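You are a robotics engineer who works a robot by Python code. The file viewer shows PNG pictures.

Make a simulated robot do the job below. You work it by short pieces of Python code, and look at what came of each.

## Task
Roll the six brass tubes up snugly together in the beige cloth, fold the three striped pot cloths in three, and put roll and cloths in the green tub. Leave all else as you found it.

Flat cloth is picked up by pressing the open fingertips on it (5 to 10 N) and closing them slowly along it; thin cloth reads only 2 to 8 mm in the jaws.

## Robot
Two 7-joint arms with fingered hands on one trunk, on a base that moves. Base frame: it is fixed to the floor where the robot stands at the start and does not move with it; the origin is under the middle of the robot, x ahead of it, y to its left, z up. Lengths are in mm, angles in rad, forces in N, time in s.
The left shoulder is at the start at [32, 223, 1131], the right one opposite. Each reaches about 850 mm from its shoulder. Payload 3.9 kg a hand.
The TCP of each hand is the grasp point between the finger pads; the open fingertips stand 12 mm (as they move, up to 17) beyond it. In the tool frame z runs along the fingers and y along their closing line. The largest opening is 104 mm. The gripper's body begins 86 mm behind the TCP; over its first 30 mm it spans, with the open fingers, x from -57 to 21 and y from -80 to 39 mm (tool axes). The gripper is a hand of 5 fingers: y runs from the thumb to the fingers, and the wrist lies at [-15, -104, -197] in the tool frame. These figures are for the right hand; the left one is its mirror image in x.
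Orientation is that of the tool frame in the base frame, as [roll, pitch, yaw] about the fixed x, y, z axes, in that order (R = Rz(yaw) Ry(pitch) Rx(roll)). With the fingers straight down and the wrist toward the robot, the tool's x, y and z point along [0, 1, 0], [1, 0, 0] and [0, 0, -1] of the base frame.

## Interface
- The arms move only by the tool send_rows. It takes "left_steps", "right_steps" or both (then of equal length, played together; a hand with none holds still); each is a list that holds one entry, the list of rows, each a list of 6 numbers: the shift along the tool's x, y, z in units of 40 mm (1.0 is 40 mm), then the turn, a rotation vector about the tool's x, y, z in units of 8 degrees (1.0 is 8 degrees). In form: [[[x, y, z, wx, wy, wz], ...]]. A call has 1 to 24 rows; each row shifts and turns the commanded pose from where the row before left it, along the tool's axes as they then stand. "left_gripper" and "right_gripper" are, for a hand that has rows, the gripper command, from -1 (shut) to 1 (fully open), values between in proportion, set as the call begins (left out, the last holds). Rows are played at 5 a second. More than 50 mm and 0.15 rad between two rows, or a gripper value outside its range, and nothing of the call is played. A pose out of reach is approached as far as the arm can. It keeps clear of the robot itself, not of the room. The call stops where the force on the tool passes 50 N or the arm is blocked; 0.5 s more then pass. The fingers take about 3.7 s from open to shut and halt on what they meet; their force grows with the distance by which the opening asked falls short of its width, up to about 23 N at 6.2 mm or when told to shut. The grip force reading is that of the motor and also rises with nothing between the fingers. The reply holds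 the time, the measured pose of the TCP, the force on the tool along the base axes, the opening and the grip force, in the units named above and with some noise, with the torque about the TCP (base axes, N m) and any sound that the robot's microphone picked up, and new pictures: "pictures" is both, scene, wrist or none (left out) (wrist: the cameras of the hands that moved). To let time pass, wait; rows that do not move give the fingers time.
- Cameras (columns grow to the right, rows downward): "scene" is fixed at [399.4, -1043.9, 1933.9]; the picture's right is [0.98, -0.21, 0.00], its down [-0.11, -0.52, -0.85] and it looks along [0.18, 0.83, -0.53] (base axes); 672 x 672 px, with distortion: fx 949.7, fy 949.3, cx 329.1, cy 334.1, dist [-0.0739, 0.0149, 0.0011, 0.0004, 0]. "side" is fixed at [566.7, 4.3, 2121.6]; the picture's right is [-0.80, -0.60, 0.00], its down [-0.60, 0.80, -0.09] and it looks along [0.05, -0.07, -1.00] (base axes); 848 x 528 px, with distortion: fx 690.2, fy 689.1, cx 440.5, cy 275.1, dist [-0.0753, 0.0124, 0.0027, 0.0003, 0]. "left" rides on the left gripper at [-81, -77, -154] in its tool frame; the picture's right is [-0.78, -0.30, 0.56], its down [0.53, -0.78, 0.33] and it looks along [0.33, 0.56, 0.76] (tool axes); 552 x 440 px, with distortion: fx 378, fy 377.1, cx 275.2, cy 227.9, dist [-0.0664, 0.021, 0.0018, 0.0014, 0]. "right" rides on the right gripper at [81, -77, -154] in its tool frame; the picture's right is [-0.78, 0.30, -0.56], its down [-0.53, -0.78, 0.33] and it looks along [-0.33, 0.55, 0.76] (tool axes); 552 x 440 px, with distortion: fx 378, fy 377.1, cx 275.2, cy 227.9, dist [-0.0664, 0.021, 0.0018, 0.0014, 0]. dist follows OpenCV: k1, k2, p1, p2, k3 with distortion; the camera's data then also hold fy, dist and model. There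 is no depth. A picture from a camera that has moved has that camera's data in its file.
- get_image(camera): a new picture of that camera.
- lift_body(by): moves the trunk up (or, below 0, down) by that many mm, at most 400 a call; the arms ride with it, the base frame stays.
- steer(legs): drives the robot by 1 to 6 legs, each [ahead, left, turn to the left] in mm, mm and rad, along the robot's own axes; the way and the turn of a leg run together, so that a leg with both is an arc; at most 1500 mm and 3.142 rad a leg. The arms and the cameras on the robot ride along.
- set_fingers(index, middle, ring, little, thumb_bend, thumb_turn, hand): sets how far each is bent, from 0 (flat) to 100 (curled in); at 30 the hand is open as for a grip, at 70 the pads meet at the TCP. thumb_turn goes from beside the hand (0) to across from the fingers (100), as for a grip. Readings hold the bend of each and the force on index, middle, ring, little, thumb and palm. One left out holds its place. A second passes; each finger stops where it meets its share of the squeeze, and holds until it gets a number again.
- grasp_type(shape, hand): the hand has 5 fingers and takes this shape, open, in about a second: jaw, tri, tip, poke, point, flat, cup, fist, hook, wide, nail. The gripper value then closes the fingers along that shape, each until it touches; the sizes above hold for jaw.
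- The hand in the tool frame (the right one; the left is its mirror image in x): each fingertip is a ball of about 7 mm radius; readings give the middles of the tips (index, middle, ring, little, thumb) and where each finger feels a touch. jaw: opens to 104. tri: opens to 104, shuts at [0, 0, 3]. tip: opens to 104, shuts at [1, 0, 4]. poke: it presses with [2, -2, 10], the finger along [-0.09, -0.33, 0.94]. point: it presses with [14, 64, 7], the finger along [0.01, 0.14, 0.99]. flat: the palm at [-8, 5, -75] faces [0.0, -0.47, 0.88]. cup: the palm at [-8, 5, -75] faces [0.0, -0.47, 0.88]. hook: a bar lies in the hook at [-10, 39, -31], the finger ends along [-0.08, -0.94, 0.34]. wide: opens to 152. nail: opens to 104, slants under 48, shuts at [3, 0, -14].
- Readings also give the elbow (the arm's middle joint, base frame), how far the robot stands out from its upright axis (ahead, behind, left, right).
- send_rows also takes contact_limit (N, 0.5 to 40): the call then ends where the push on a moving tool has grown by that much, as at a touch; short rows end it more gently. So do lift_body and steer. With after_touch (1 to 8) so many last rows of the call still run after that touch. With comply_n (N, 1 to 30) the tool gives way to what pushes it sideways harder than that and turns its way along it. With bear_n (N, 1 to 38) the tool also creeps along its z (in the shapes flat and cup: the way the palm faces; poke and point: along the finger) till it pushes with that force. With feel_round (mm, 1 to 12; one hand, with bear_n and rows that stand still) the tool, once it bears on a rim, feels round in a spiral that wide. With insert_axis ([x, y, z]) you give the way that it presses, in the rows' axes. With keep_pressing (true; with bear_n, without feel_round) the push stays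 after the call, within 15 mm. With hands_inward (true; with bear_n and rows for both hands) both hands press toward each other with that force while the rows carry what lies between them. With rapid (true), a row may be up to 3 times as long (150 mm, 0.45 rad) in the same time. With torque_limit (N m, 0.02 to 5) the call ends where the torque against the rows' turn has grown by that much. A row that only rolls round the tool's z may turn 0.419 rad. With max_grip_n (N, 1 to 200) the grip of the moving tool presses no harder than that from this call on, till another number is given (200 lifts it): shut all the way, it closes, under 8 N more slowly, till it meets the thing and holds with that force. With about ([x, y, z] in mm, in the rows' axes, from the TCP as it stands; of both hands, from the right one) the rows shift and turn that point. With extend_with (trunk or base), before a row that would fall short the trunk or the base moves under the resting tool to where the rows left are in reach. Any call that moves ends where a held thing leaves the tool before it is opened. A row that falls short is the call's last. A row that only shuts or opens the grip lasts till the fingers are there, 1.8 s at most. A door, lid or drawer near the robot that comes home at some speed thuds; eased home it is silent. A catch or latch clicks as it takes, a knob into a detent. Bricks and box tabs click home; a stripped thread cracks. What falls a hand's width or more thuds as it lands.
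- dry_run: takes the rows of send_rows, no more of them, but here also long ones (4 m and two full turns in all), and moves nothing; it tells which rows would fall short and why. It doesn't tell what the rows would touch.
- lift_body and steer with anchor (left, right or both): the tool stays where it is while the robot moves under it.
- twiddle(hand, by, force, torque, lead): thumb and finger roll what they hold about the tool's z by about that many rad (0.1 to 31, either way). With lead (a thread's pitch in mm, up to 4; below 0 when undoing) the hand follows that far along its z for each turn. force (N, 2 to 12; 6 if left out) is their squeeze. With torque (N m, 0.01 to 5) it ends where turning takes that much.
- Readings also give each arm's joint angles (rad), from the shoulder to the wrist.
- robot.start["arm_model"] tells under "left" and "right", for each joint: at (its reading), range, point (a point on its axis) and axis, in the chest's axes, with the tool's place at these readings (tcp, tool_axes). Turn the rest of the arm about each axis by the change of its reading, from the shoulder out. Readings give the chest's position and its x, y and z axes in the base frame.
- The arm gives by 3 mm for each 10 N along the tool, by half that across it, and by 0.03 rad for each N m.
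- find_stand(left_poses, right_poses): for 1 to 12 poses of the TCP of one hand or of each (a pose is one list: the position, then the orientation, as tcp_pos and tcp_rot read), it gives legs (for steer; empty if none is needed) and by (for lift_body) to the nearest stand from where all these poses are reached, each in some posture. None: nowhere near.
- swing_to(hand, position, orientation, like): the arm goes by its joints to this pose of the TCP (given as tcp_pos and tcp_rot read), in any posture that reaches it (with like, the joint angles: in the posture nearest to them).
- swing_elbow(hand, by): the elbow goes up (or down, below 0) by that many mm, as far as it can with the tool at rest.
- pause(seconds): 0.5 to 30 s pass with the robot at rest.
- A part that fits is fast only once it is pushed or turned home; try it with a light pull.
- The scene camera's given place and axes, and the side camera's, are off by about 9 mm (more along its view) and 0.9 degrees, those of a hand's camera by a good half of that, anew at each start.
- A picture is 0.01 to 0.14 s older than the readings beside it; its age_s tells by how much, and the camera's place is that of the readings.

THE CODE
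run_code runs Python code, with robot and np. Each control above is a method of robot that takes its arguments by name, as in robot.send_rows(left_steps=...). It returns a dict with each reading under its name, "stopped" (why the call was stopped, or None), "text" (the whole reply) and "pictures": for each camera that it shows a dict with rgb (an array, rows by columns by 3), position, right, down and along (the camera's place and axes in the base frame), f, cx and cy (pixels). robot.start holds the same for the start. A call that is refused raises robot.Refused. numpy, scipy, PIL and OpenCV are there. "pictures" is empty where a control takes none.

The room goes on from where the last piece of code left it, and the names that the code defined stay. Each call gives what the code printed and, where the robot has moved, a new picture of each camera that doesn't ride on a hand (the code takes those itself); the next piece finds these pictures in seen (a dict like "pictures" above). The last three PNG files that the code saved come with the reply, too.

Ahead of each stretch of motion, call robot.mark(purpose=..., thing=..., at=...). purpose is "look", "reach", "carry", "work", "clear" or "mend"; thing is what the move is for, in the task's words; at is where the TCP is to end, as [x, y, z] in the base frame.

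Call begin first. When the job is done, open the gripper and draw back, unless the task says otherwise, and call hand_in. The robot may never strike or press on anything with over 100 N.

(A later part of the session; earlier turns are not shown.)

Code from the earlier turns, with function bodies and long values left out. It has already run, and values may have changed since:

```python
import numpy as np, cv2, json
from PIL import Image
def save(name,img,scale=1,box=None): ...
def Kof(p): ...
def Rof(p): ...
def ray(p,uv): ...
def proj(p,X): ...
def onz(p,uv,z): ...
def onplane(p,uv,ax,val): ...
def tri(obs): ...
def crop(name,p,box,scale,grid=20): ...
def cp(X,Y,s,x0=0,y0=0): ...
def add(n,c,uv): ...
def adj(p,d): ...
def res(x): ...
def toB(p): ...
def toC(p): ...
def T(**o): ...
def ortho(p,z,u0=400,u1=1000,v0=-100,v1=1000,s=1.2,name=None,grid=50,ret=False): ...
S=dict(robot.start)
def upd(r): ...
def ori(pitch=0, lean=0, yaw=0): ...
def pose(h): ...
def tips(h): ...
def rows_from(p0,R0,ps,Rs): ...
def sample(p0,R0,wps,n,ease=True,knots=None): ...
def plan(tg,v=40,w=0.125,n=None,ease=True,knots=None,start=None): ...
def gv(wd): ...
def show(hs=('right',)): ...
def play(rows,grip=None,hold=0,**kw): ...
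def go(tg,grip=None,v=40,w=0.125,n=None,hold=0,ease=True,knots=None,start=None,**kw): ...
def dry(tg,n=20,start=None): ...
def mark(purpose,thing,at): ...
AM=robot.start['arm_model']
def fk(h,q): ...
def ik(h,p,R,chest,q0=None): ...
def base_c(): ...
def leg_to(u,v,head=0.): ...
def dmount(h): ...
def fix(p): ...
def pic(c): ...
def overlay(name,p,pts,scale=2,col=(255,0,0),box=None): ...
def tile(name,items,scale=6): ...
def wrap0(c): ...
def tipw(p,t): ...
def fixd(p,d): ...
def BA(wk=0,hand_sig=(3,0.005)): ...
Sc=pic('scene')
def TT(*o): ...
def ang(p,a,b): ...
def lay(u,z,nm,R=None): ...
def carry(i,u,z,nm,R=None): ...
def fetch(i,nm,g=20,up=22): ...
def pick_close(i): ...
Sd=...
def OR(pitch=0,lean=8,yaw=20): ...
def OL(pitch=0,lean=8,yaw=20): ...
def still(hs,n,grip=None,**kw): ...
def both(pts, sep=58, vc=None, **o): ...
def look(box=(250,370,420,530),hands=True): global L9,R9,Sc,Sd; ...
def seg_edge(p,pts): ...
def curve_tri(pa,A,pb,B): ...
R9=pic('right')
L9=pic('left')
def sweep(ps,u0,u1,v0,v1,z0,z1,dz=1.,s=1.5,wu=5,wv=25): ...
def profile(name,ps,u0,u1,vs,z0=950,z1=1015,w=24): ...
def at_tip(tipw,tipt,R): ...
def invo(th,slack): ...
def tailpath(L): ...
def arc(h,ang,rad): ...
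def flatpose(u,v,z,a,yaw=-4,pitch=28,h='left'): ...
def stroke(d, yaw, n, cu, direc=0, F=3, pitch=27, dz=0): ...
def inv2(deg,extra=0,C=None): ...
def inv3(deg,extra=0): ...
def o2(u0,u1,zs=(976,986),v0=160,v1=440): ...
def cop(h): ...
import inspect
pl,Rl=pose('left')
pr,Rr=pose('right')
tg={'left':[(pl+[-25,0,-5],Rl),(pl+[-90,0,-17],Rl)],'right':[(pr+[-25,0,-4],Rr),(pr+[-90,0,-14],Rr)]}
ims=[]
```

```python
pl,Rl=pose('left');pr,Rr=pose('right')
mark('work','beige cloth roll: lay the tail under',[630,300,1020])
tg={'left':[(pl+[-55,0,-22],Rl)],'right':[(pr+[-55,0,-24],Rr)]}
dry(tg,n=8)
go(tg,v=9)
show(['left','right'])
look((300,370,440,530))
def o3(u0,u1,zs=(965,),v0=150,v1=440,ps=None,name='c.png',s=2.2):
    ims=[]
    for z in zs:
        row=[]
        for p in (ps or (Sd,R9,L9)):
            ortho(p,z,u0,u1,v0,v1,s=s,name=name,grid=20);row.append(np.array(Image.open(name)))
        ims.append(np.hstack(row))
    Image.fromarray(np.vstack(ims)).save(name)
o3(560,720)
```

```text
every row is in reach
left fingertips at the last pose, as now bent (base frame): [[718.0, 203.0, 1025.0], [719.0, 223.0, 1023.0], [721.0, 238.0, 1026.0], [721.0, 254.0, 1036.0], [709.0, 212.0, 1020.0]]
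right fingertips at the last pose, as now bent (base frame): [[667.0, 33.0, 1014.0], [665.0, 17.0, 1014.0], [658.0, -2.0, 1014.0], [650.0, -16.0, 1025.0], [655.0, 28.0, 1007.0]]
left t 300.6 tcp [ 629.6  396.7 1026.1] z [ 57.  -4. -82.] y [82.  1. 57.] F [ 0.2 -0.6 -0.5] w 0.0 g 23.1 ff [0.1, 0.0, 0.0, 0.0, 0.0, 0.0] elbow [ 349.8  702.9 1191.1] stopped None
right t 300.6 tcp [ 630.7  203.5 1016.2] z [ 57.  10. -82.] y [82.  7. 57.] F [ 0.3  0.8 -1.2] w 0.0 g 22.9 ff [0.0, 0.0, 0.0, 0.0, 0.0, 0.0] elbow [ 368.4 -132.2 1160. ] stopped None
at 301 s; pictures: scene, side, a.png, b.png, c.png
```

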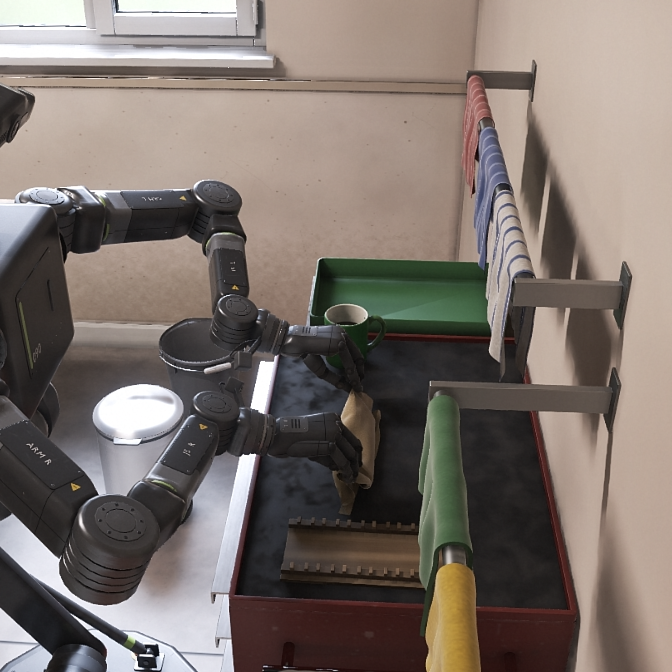

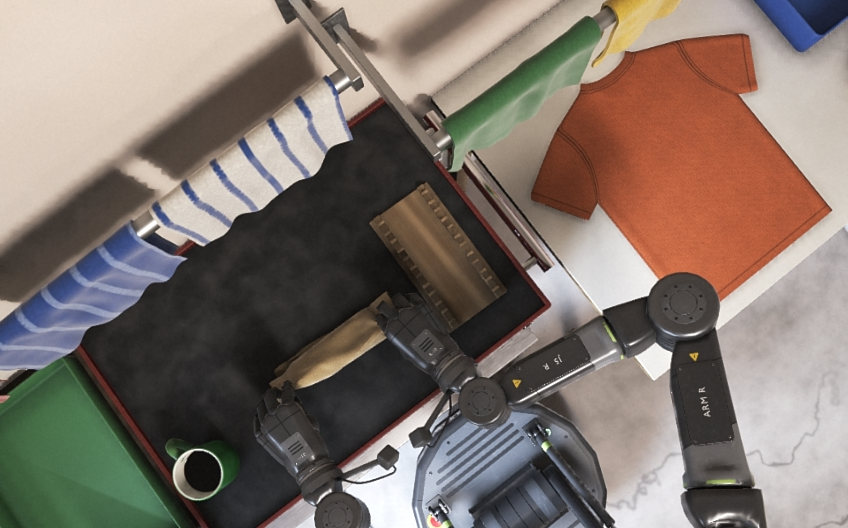

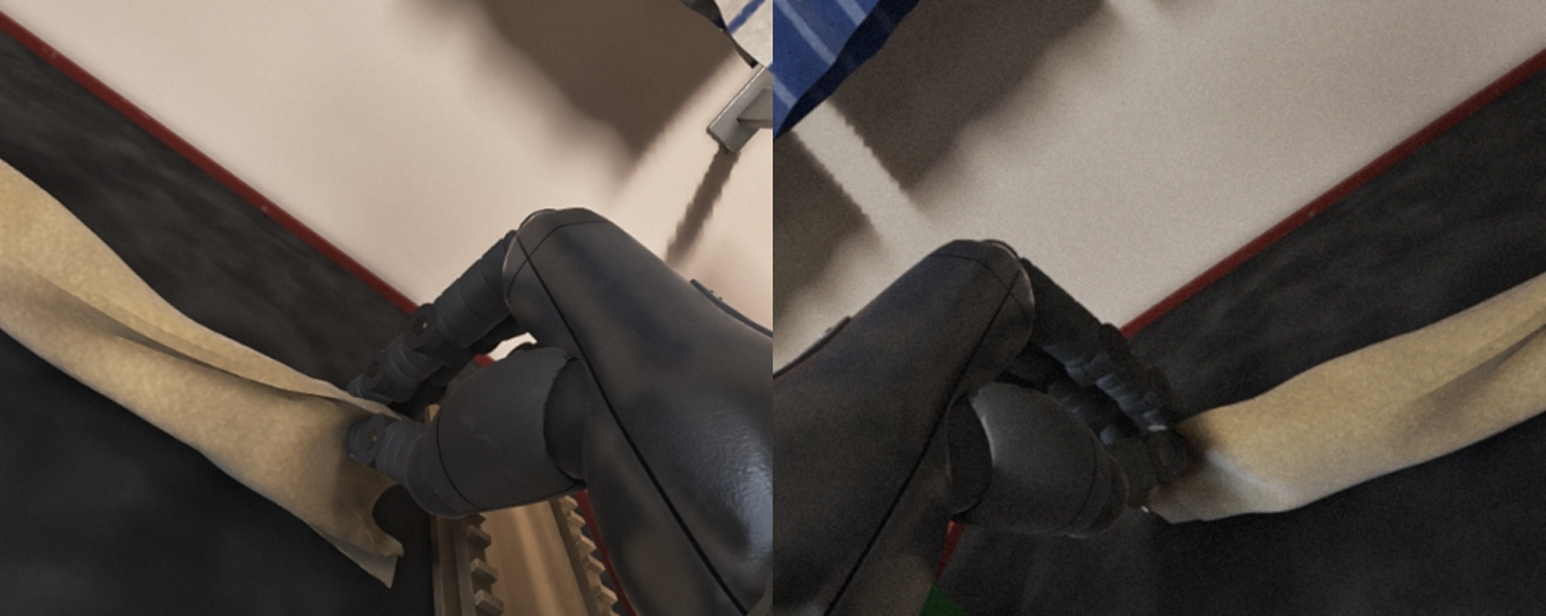

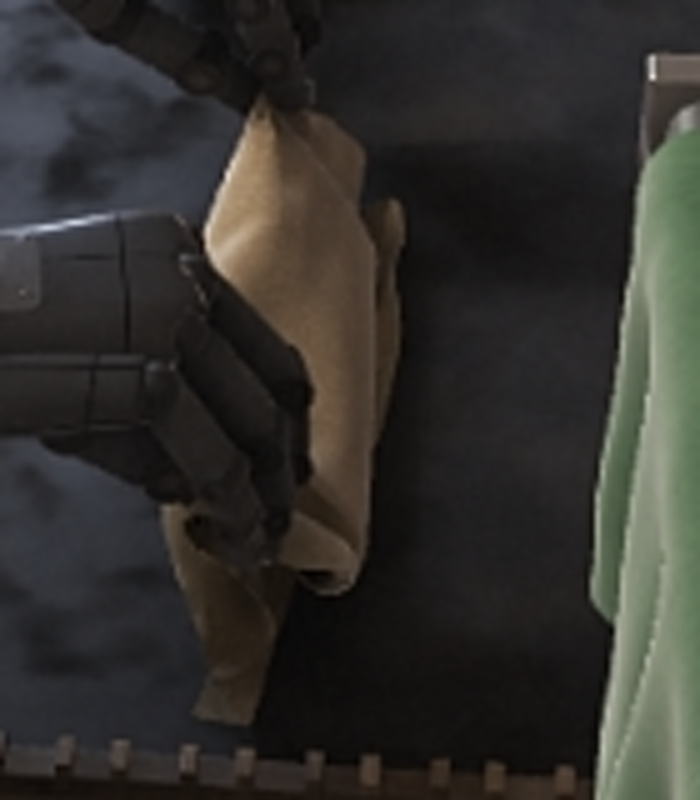

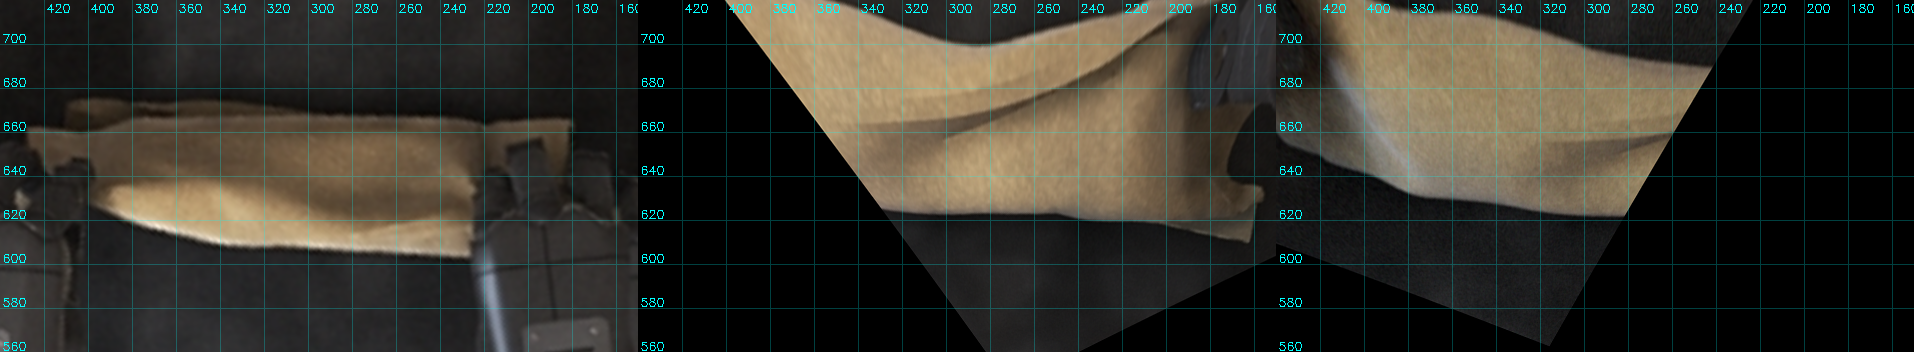

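```python
pl,Rl=pose('left');pr,Rr=pose('right')
mark('work','beige cloth roll: set down on its tail',[628,300,1000])
tg={'left':[(pl+[-5,0,-10],ori(33,2,0)),(pl+[-1,3,-26],ori(28,2,0))],'right':[(pr+[-6,0,-7],ori(33,-3,5)),(pr+[-2,-2,-19],ori(28,-3,5))]}
go(tg,v=6)
show(['left','right'])
look((300,370,440,530))
o3(560,720,zs=(965,990))
```

```text
left t 302.2 tcp [ 628.1  399.1 1000.7] z [ 47.  -3. -88.] y [88. -0. 47.] F [-0.1 -0.3  0.4] w 0.0 g 22.9 ff [0.0, 0.0, 0.0, 0.0, 0.0, 0.0] elbow [ 351.1  702.2 1190. ] stopped None
right t 302.2 tcp [628.7 201.7 997.7] z [ 46.  10. -88.] y [88.  7. 47.] F [-0.1  0.4 -0.4] w 0.0 g 23.1 ff [0.0, 0.0, 0.0, 0.1, 0.0, 0.1] elbow [ 369.5 -131.9 1162. ] stopped None
at 302 s; pictures: scene, side, a.png, b.png, c.png
```

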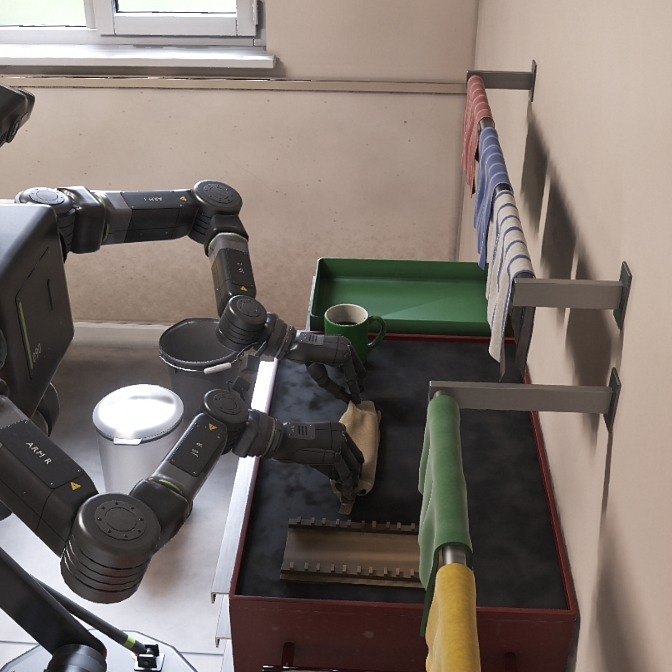

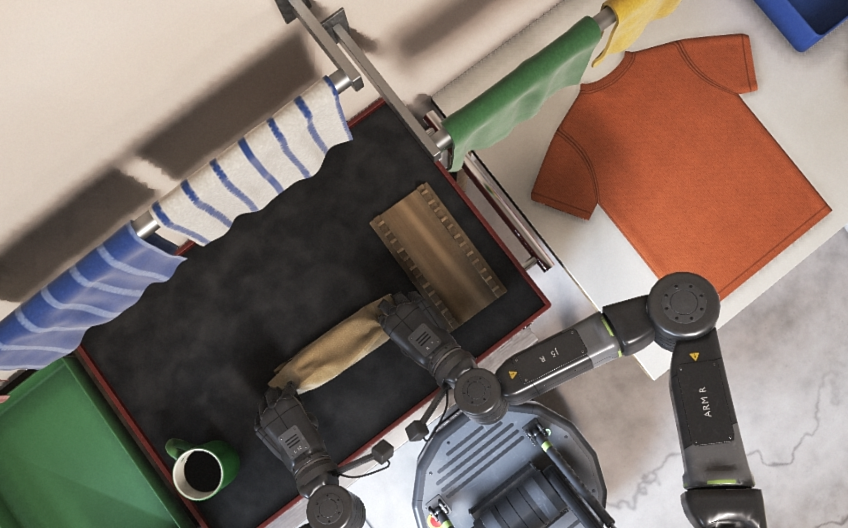

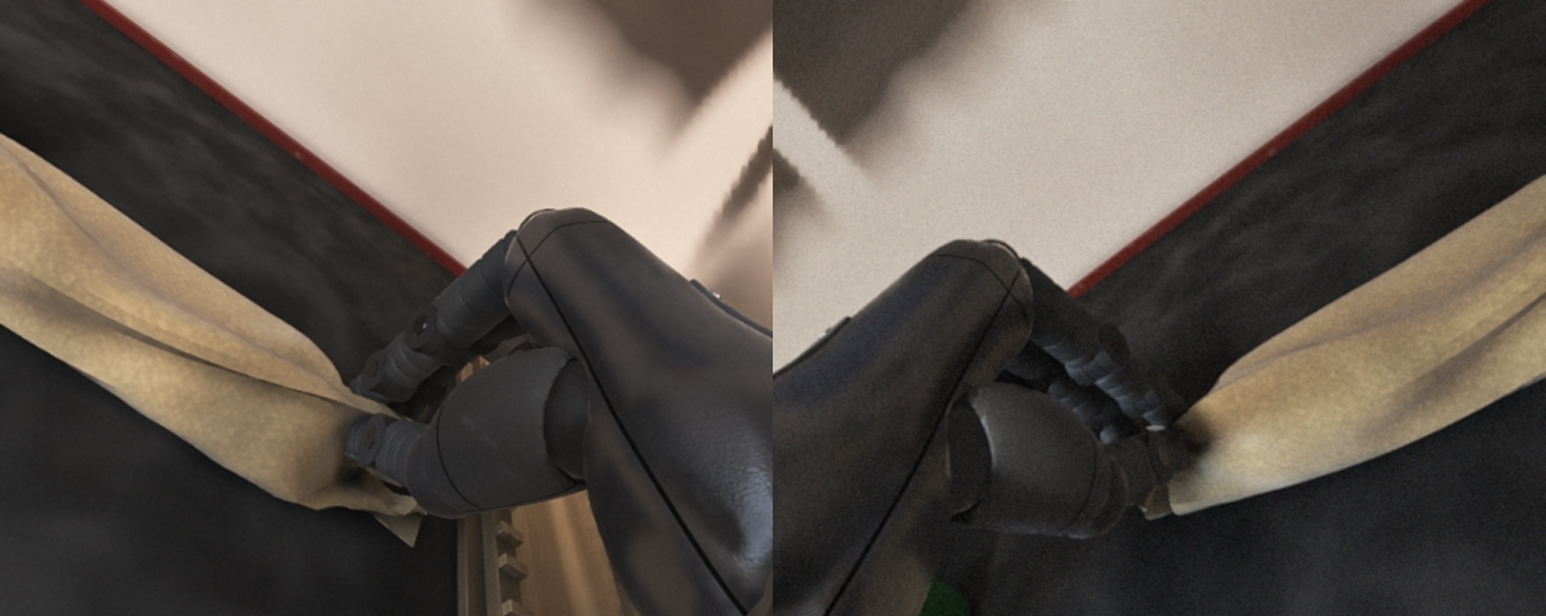

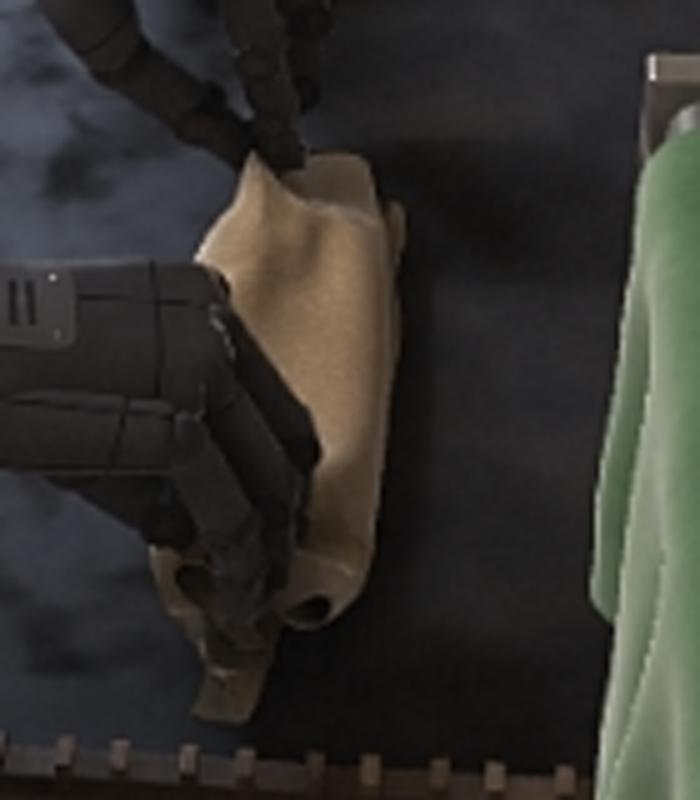

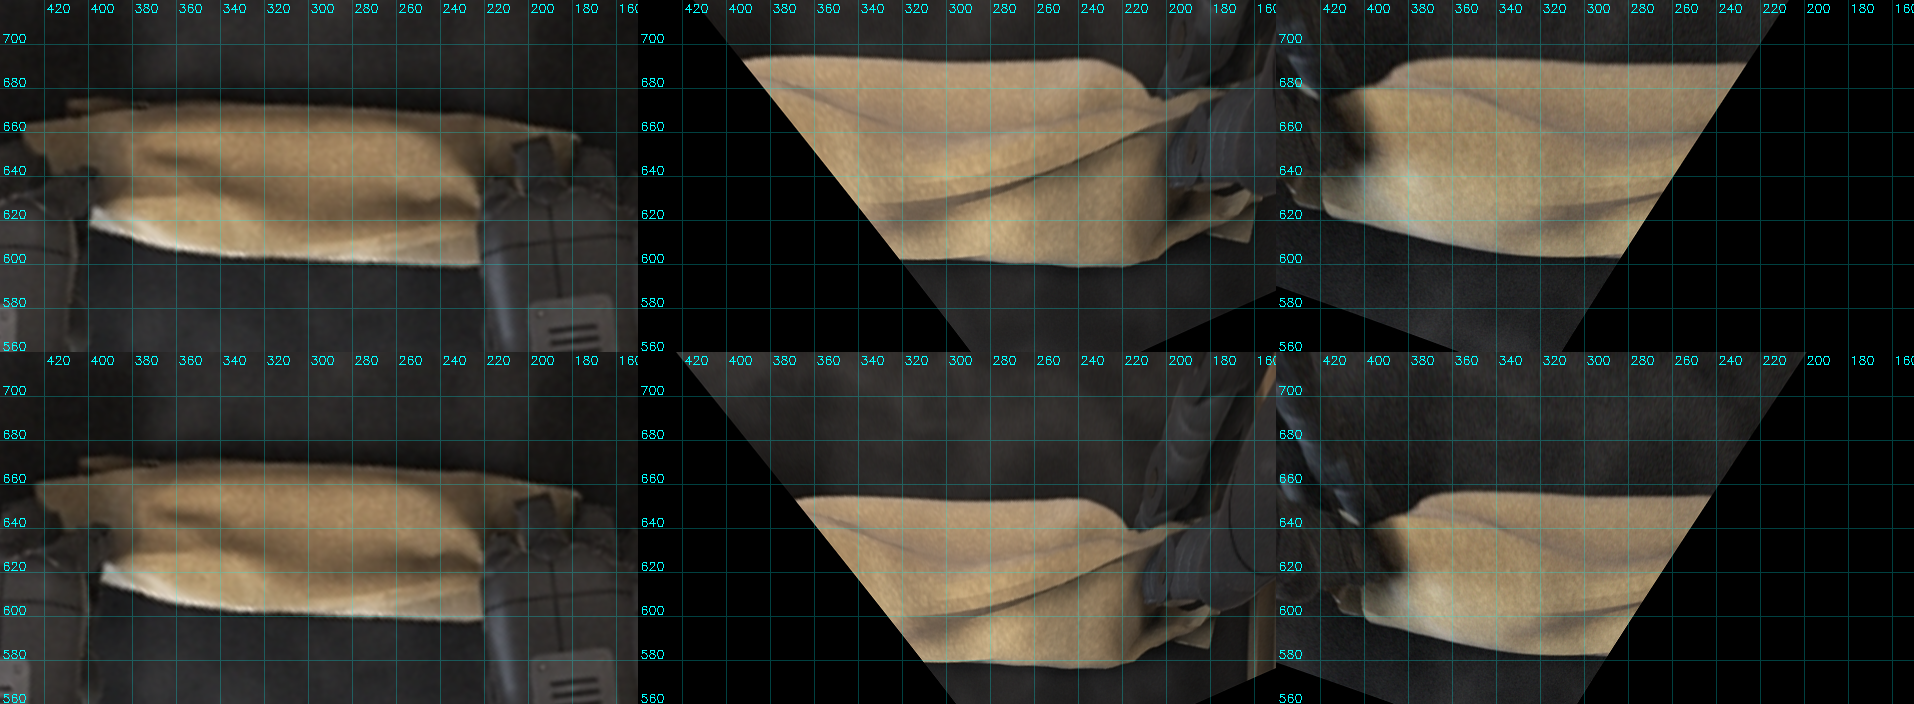

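```python
pl,Rl=pose('left');pr,Rr=pose('right')
mark('work','beige cloth roll: pull the outer turn tight',[650,300,1000])
tg={'left':[(pl+[11,1,5],ori(17,2,0)),(pl+[24,2,1],ori(5,2,0))],'right':[(pr+[10,-1,5],ori(17,-3,5)),(pr+[21,-2,2],ori(5,-3,5))]}
go(tg,v=6,w=0.07)
show(['left','right'])
look((300,370,440,530))
o3(560,720,zs=(965,990))
```

```text
left t 305.0 tcp [ 652.3  401.5 1001.5] z [   8.   -4. -100.] y [100.  -0.   8.] F [-0.3 -0.5  0.5] w 0.0 g 22.9 ff [0.0, 0.0, 0.0, 0.1, 0.0, 0.0] elbow [ 375.4  682.  1232. ] stopped None
right t 305.0 tcp [649.5 199.6 998.7] z [  8.   6. -99.] y [99.  9.  9.] F [-0.1  0.9 -0.2] w 0.0 g 22.9 ff [0.0, 0.1, 0.1, 0.0, 0.0, 0.0] elbow [ 396.2 -108.8 1205. ] stopped None
at 305 s; pictures: scene, side, a.png, b.png, c.png
```

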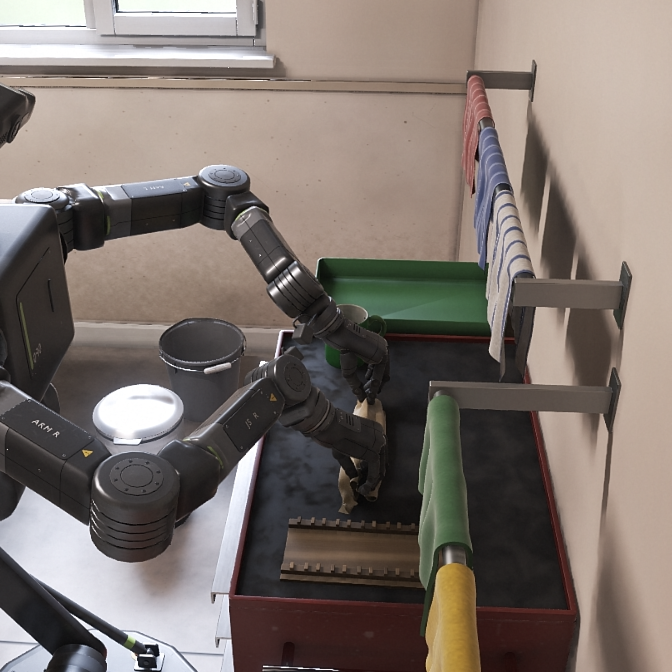

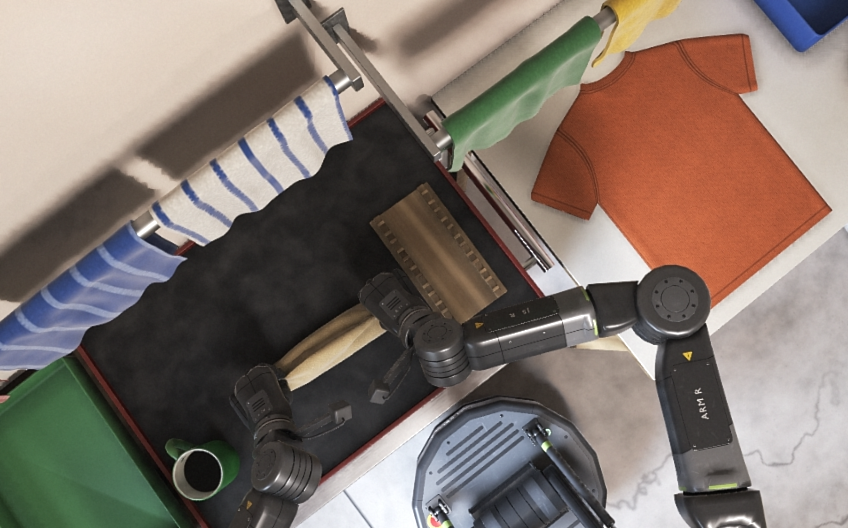

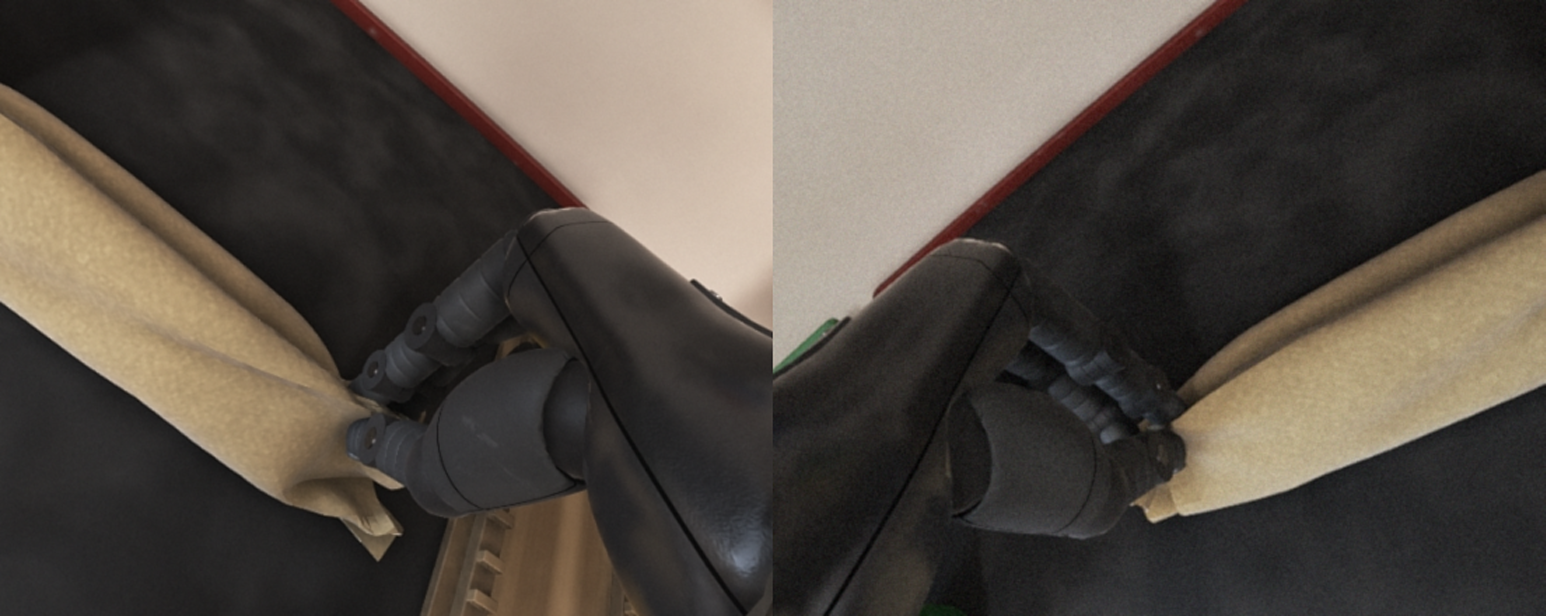

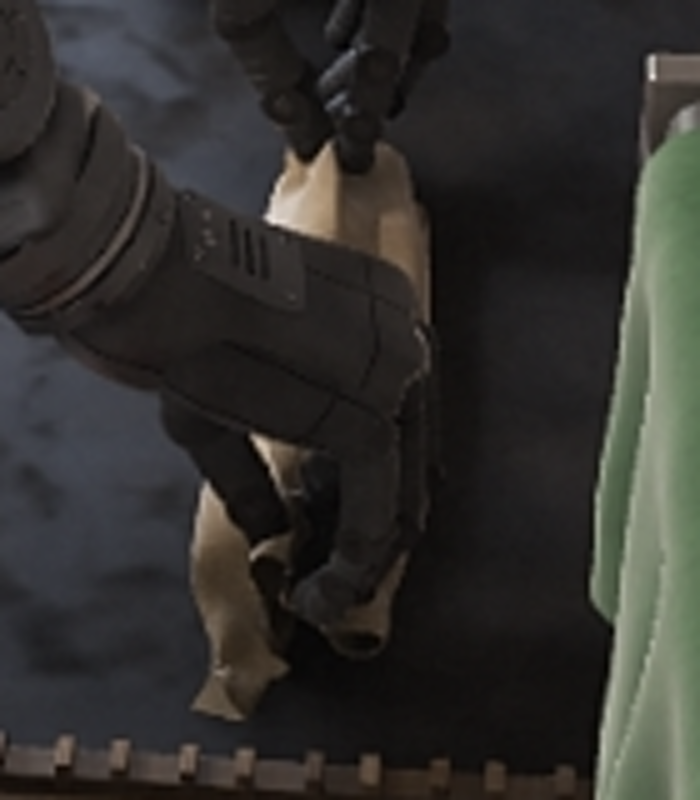

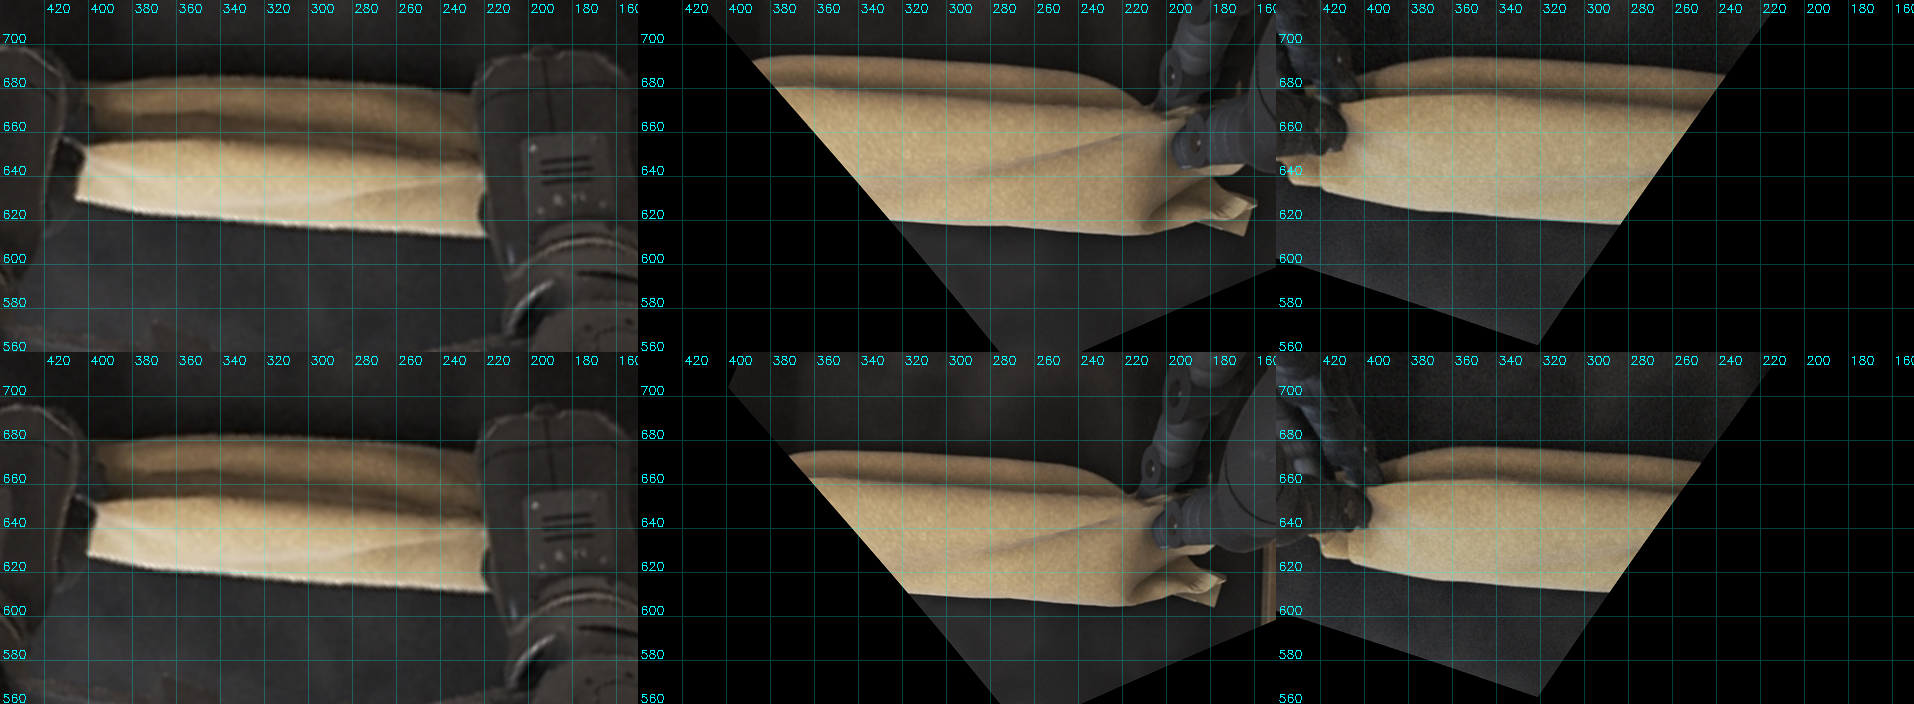

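```python
crop('a.png',Sc,(295,245,505,350),9,grid=10)
crop('b.png',Sd,(0,330,210,528),6,grid=10)
crop('c.png',Sc,(440,60,560,400),4,grid=20)
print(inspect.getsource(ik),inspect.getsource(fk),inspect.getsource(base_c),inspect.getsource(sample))
```

```text
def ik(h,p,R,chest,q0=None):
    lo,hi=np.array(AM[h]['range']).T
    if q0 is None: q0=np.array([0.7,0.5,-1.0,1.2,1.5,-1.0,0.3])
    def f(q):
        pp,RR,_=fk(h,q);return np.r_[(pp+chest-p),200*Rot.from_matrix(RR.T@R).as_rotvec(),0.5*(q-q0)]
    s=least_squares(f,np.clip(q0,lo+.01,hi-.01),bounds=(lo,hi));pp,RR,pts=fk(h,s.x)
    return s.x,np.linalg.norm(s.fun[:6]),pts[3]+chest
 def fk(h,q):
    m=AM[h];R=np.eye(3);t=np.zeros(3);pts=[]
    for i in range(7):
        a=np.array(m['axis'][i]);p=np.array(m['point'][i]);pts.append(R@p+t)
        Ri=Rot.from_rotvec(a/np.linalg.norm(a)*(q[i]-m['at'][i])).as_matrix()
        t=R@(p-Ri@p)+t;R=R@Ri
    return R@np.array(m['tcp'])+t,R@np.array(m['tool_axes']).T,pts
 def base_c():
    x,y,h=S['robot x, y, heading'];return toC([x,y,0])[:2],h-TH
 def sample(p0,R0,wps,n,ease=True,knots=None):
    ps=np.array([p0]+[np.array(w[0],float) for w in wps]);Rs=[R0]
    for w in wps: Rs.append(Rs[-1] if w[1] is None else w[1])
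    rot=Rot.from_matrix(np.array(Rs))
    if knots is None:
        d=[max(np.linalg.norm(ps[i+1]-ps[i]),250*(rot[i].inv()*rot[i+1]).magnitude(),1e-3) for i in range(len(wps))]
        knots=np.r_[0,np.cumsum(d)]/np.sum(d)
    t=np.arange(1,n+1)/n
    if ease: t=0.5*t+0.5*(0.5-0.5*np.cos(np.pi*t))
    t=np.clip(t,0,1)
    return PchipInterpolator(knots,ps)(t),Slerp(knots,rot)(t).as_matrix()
at 305 s; pictures: a.png, b.png, c.png
```

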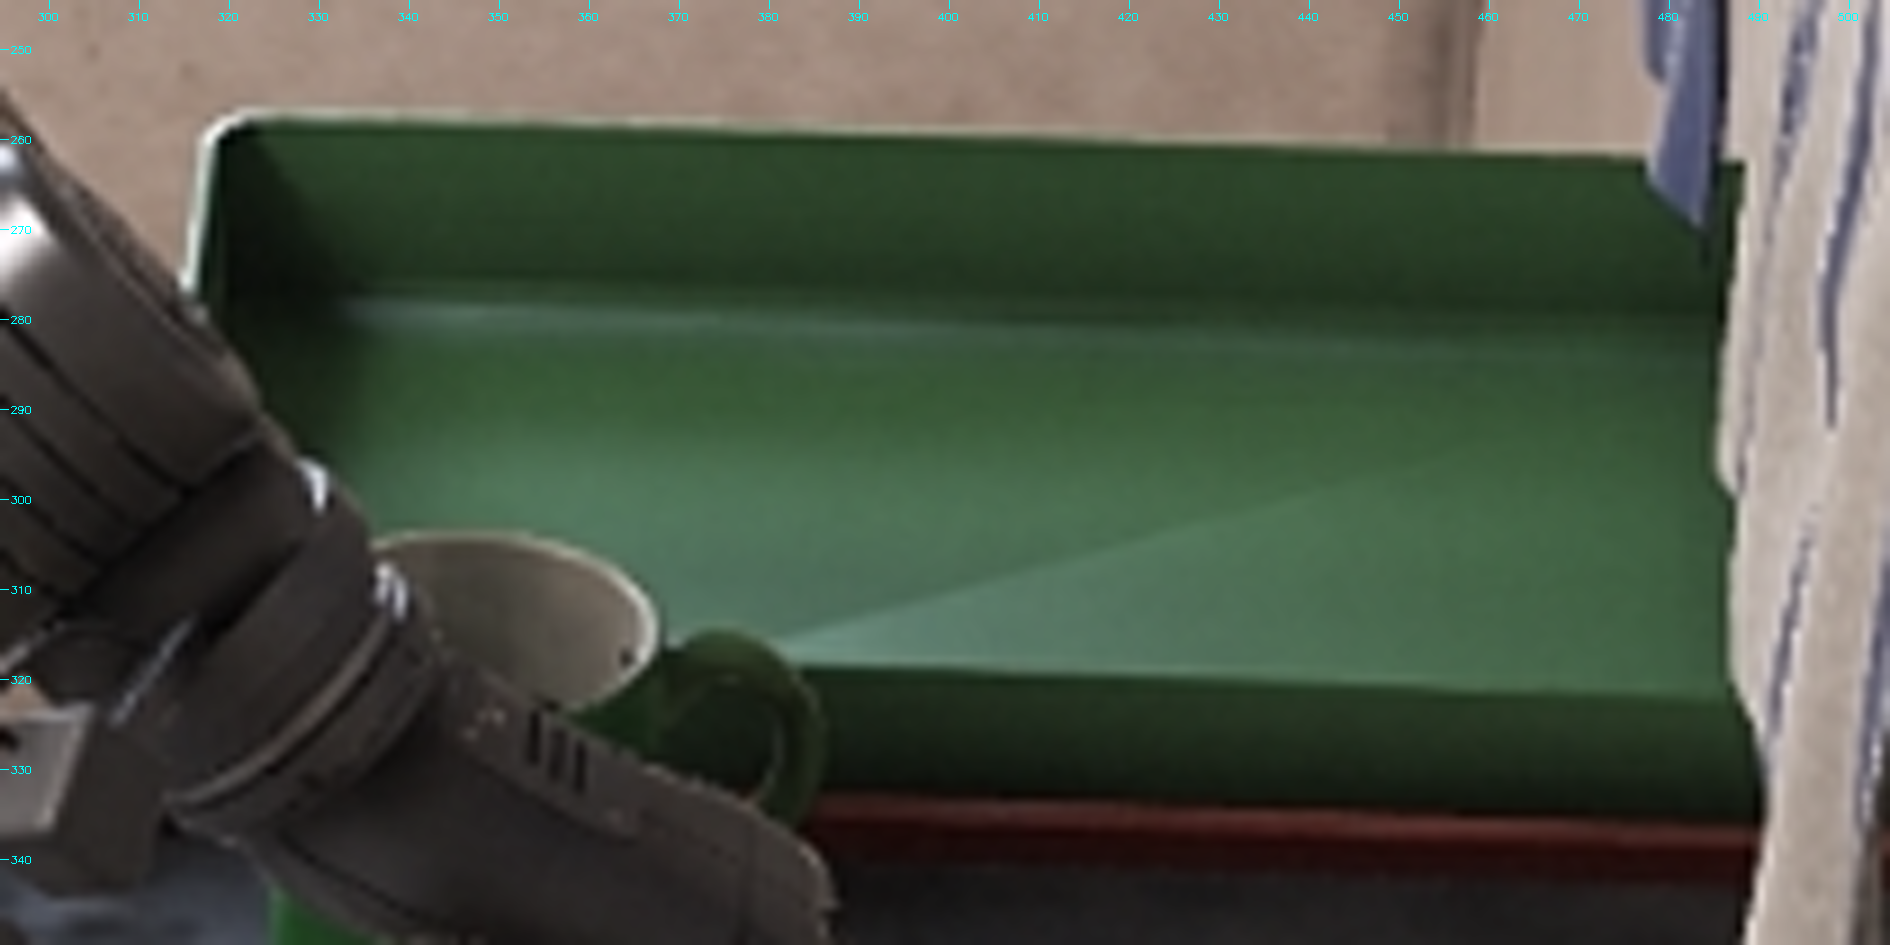

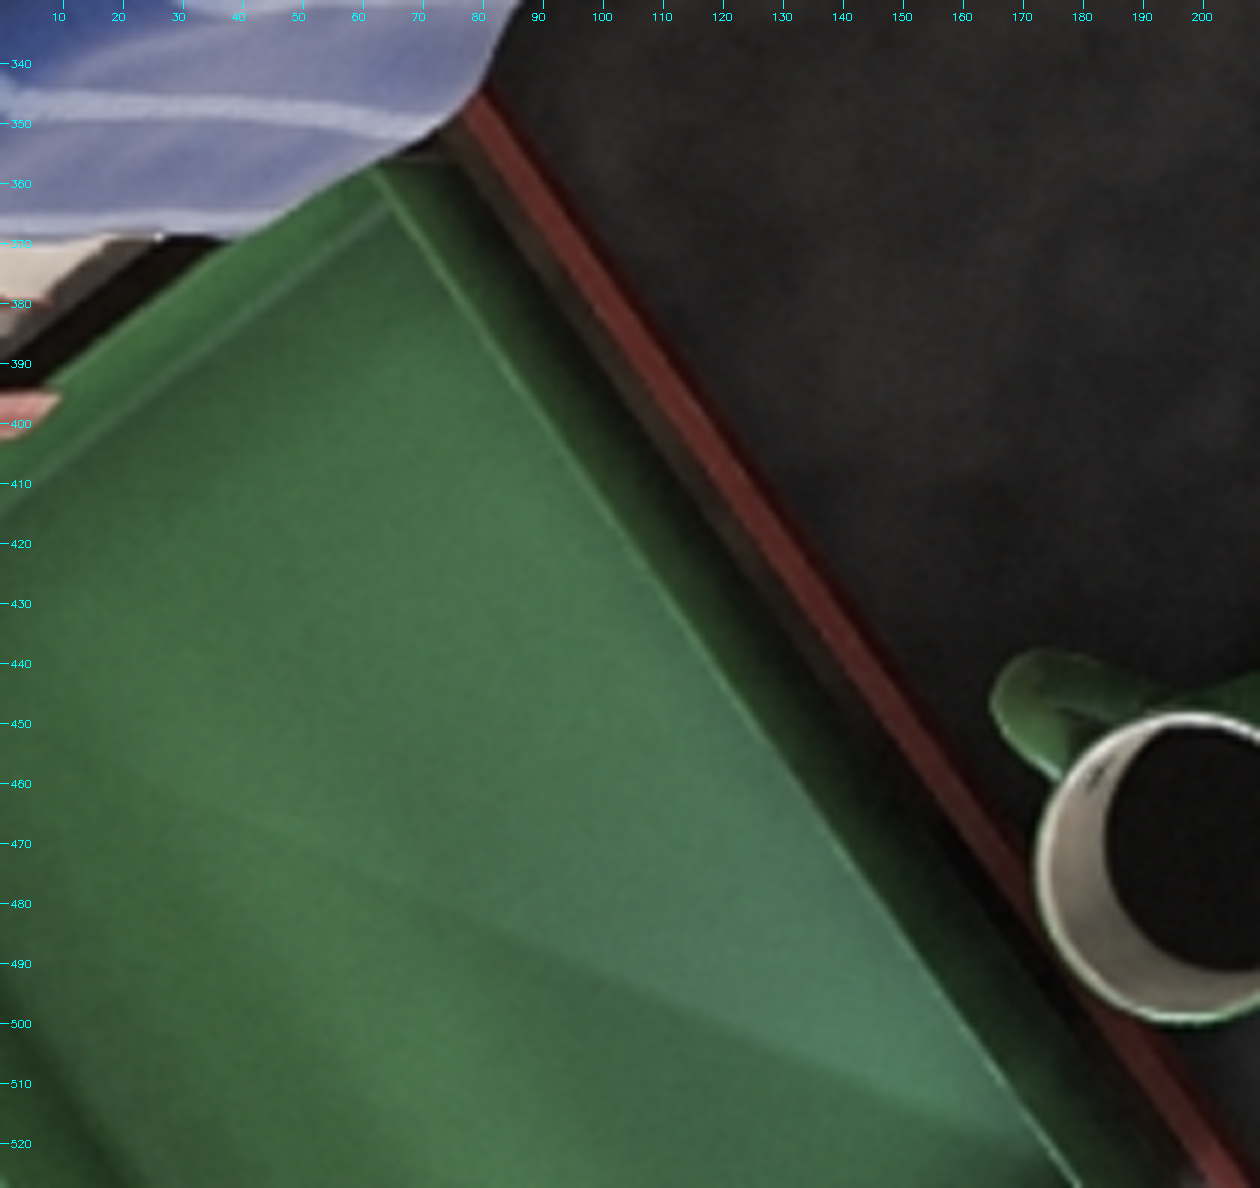

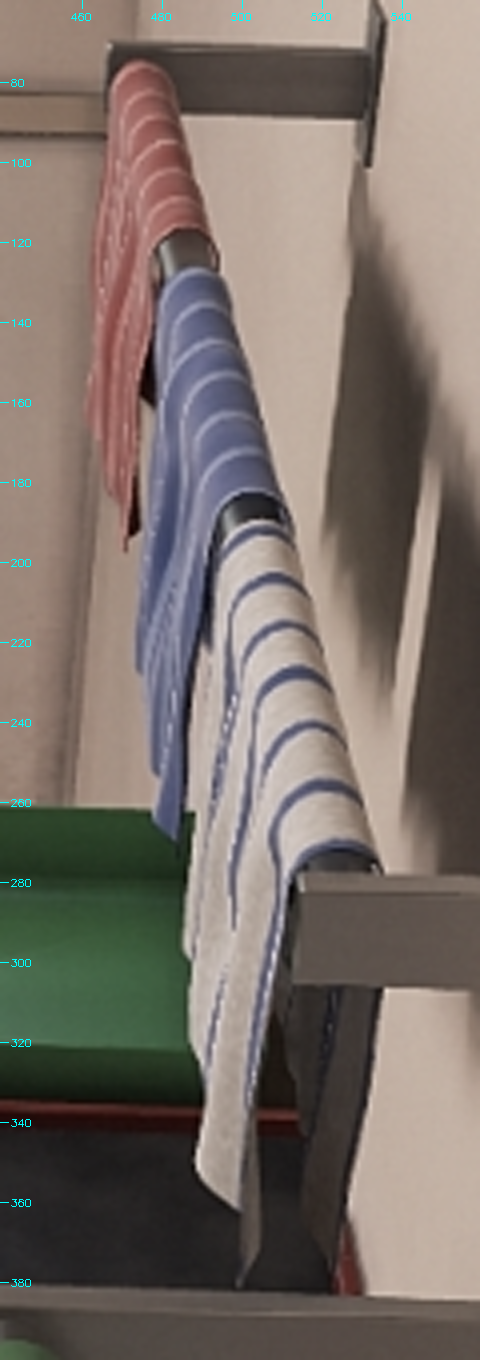

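```python
def rayC(p,uv):
    o,d=ray(p,uv);return toC(o),toC(o+d*1000)-toC(o)
def line_plane(p,a,b):
    o,d1=rayC(p,a);_,d2=rayC(p,b);n=np.cross(d1,d2);return o,n/np.linalg.norm(n)
def onP(p,uv,pl):
    o,d=rayC(p,uv);return o+d*((pl[0]-o)@pl[1])/(d@pl[1])
def onC(p,uv,ax,val):
    o,d=rayC(p,uv);return o+d*(val-o[ax])/d[ax]
pl=line_plane(Sc,(385,318.1),(486,321.6))
for uv in [(62,357.5),(120,443.5),(178,526.5)]: print('right rim',onP(Sd,uv,pl))
pl2=line_plane(Sc,(390,333.2),(486,336.4))
for uv in [(78,348),(202,525)]: print('cart rim',onP(Sd,uv,pl2))
zr=onP(Sd,(120,443.5),pl)[2]
for uv in [(324,257),(400,259),(486,261.8),(317,261),(315,277)]: print('far rim',onC(Sc,uv,2,zr))
print('wall-side rim',onC(Sd,(8,393),2,zr),onC(Sd,(40,370),2,zr))
pl3=line_plane(Sc,(335,278.5),(480,283))
for uv in [(0,497),(22,526)]: print('far floor line',onP(Sd,uv,pl3))
for z in (930,940,950): print(z,onC(Sc,(335,278.5),2,z),onC(Sc,(480,283),2,z),onC(Sd,(2,412),2,z),onC(Sd,(64,364),2,z))
print(S['chest'] if 'chest' in S else [k for k in S])
print(AM['right']['range'],S['right_joints'] if 'right_joints' in S else '')
```

```text
right rim [903.3 674.8 990.4]
right rim [729.1 677.  989.7]
right rim [563.8 677.8 989.9]
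cart rim [905.4 651.9 971.4]
cart rim [542.2 652.5 971.7]
far rim [546.2 925.2 989.7]
far rim [709.2 925.8 989.7]
far rim [892.5 924.5 989.7]
far rim [532.5 905.7 989.7]
far rim [533.3 834.1 989.7]
wall-side rim [912.1 784.2 989.7] [909.6 717.5 989.7]
far floor line [792.2 929.3 935.4]
far floor line [727.9 923.5 938.6]
930 [569.3 939.8 930. ] [885.7 938.9 930. ] [911.1 845.3 930. ] [911.  706.2 930. ]
940 [570.2 921.4 940. ] [883.5 920.5 940. ] [908.  839.5 940. ] [907.9 701.6 940. ]
950 [571.2 903.1 950. ] [881.3 902.2 950. ] [904.9 833.7 950. ] [904.8 696.9 950. ]
['stopped', 'text', 't', 'left_tcp_pos', 'left_tcp_rot', 'left_ft_force', 'left_torque', 'left_width', 'left_grasp_force', 'left_shape', 'left_bend', 'left_finger forces', 'left_fingertips', 'left_joint angles', 'left_elbow', 'right_tcp_pos', 'right_tcp_rot', 'right_ft_force', 'right_torque', 'right_width', 'right_grasp_force', 'right_shape', 'right_bend', 'right_finger forces', 'right_fingertips', 'right_joint angles', 'right_elbow', 'trunk travel left (down, up)', 'robot x, y, heading', 'stands out', 'chest position', 'chest axes', 'pictures', 'arm_model', "right joints allow a turn about the tool's z of", 'right_touch', 'stopped in row 5 (right hand)', 'left_mean force', 'right_mean force', 'stopped in row 13 (right hand)', 'stopped in row 6 (right hand)', "left joints allow a turn about the tool's z of", 'left_touch', 'stopped in row 9 (right hand)', 'left_still pressing with', 'left hand out of reach, approached as far as the arm can']
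[[-1.15192, 2.96706], [-0.40143, 2.56563], [-2.56563, 2.56563], [0.03491, 2.51327], [-2.86234, 2.86234], [-2.00713, 2.00713], [-3.00197, 3.00197]]
at 305 s; pictures: none, as the robot has not moved
```

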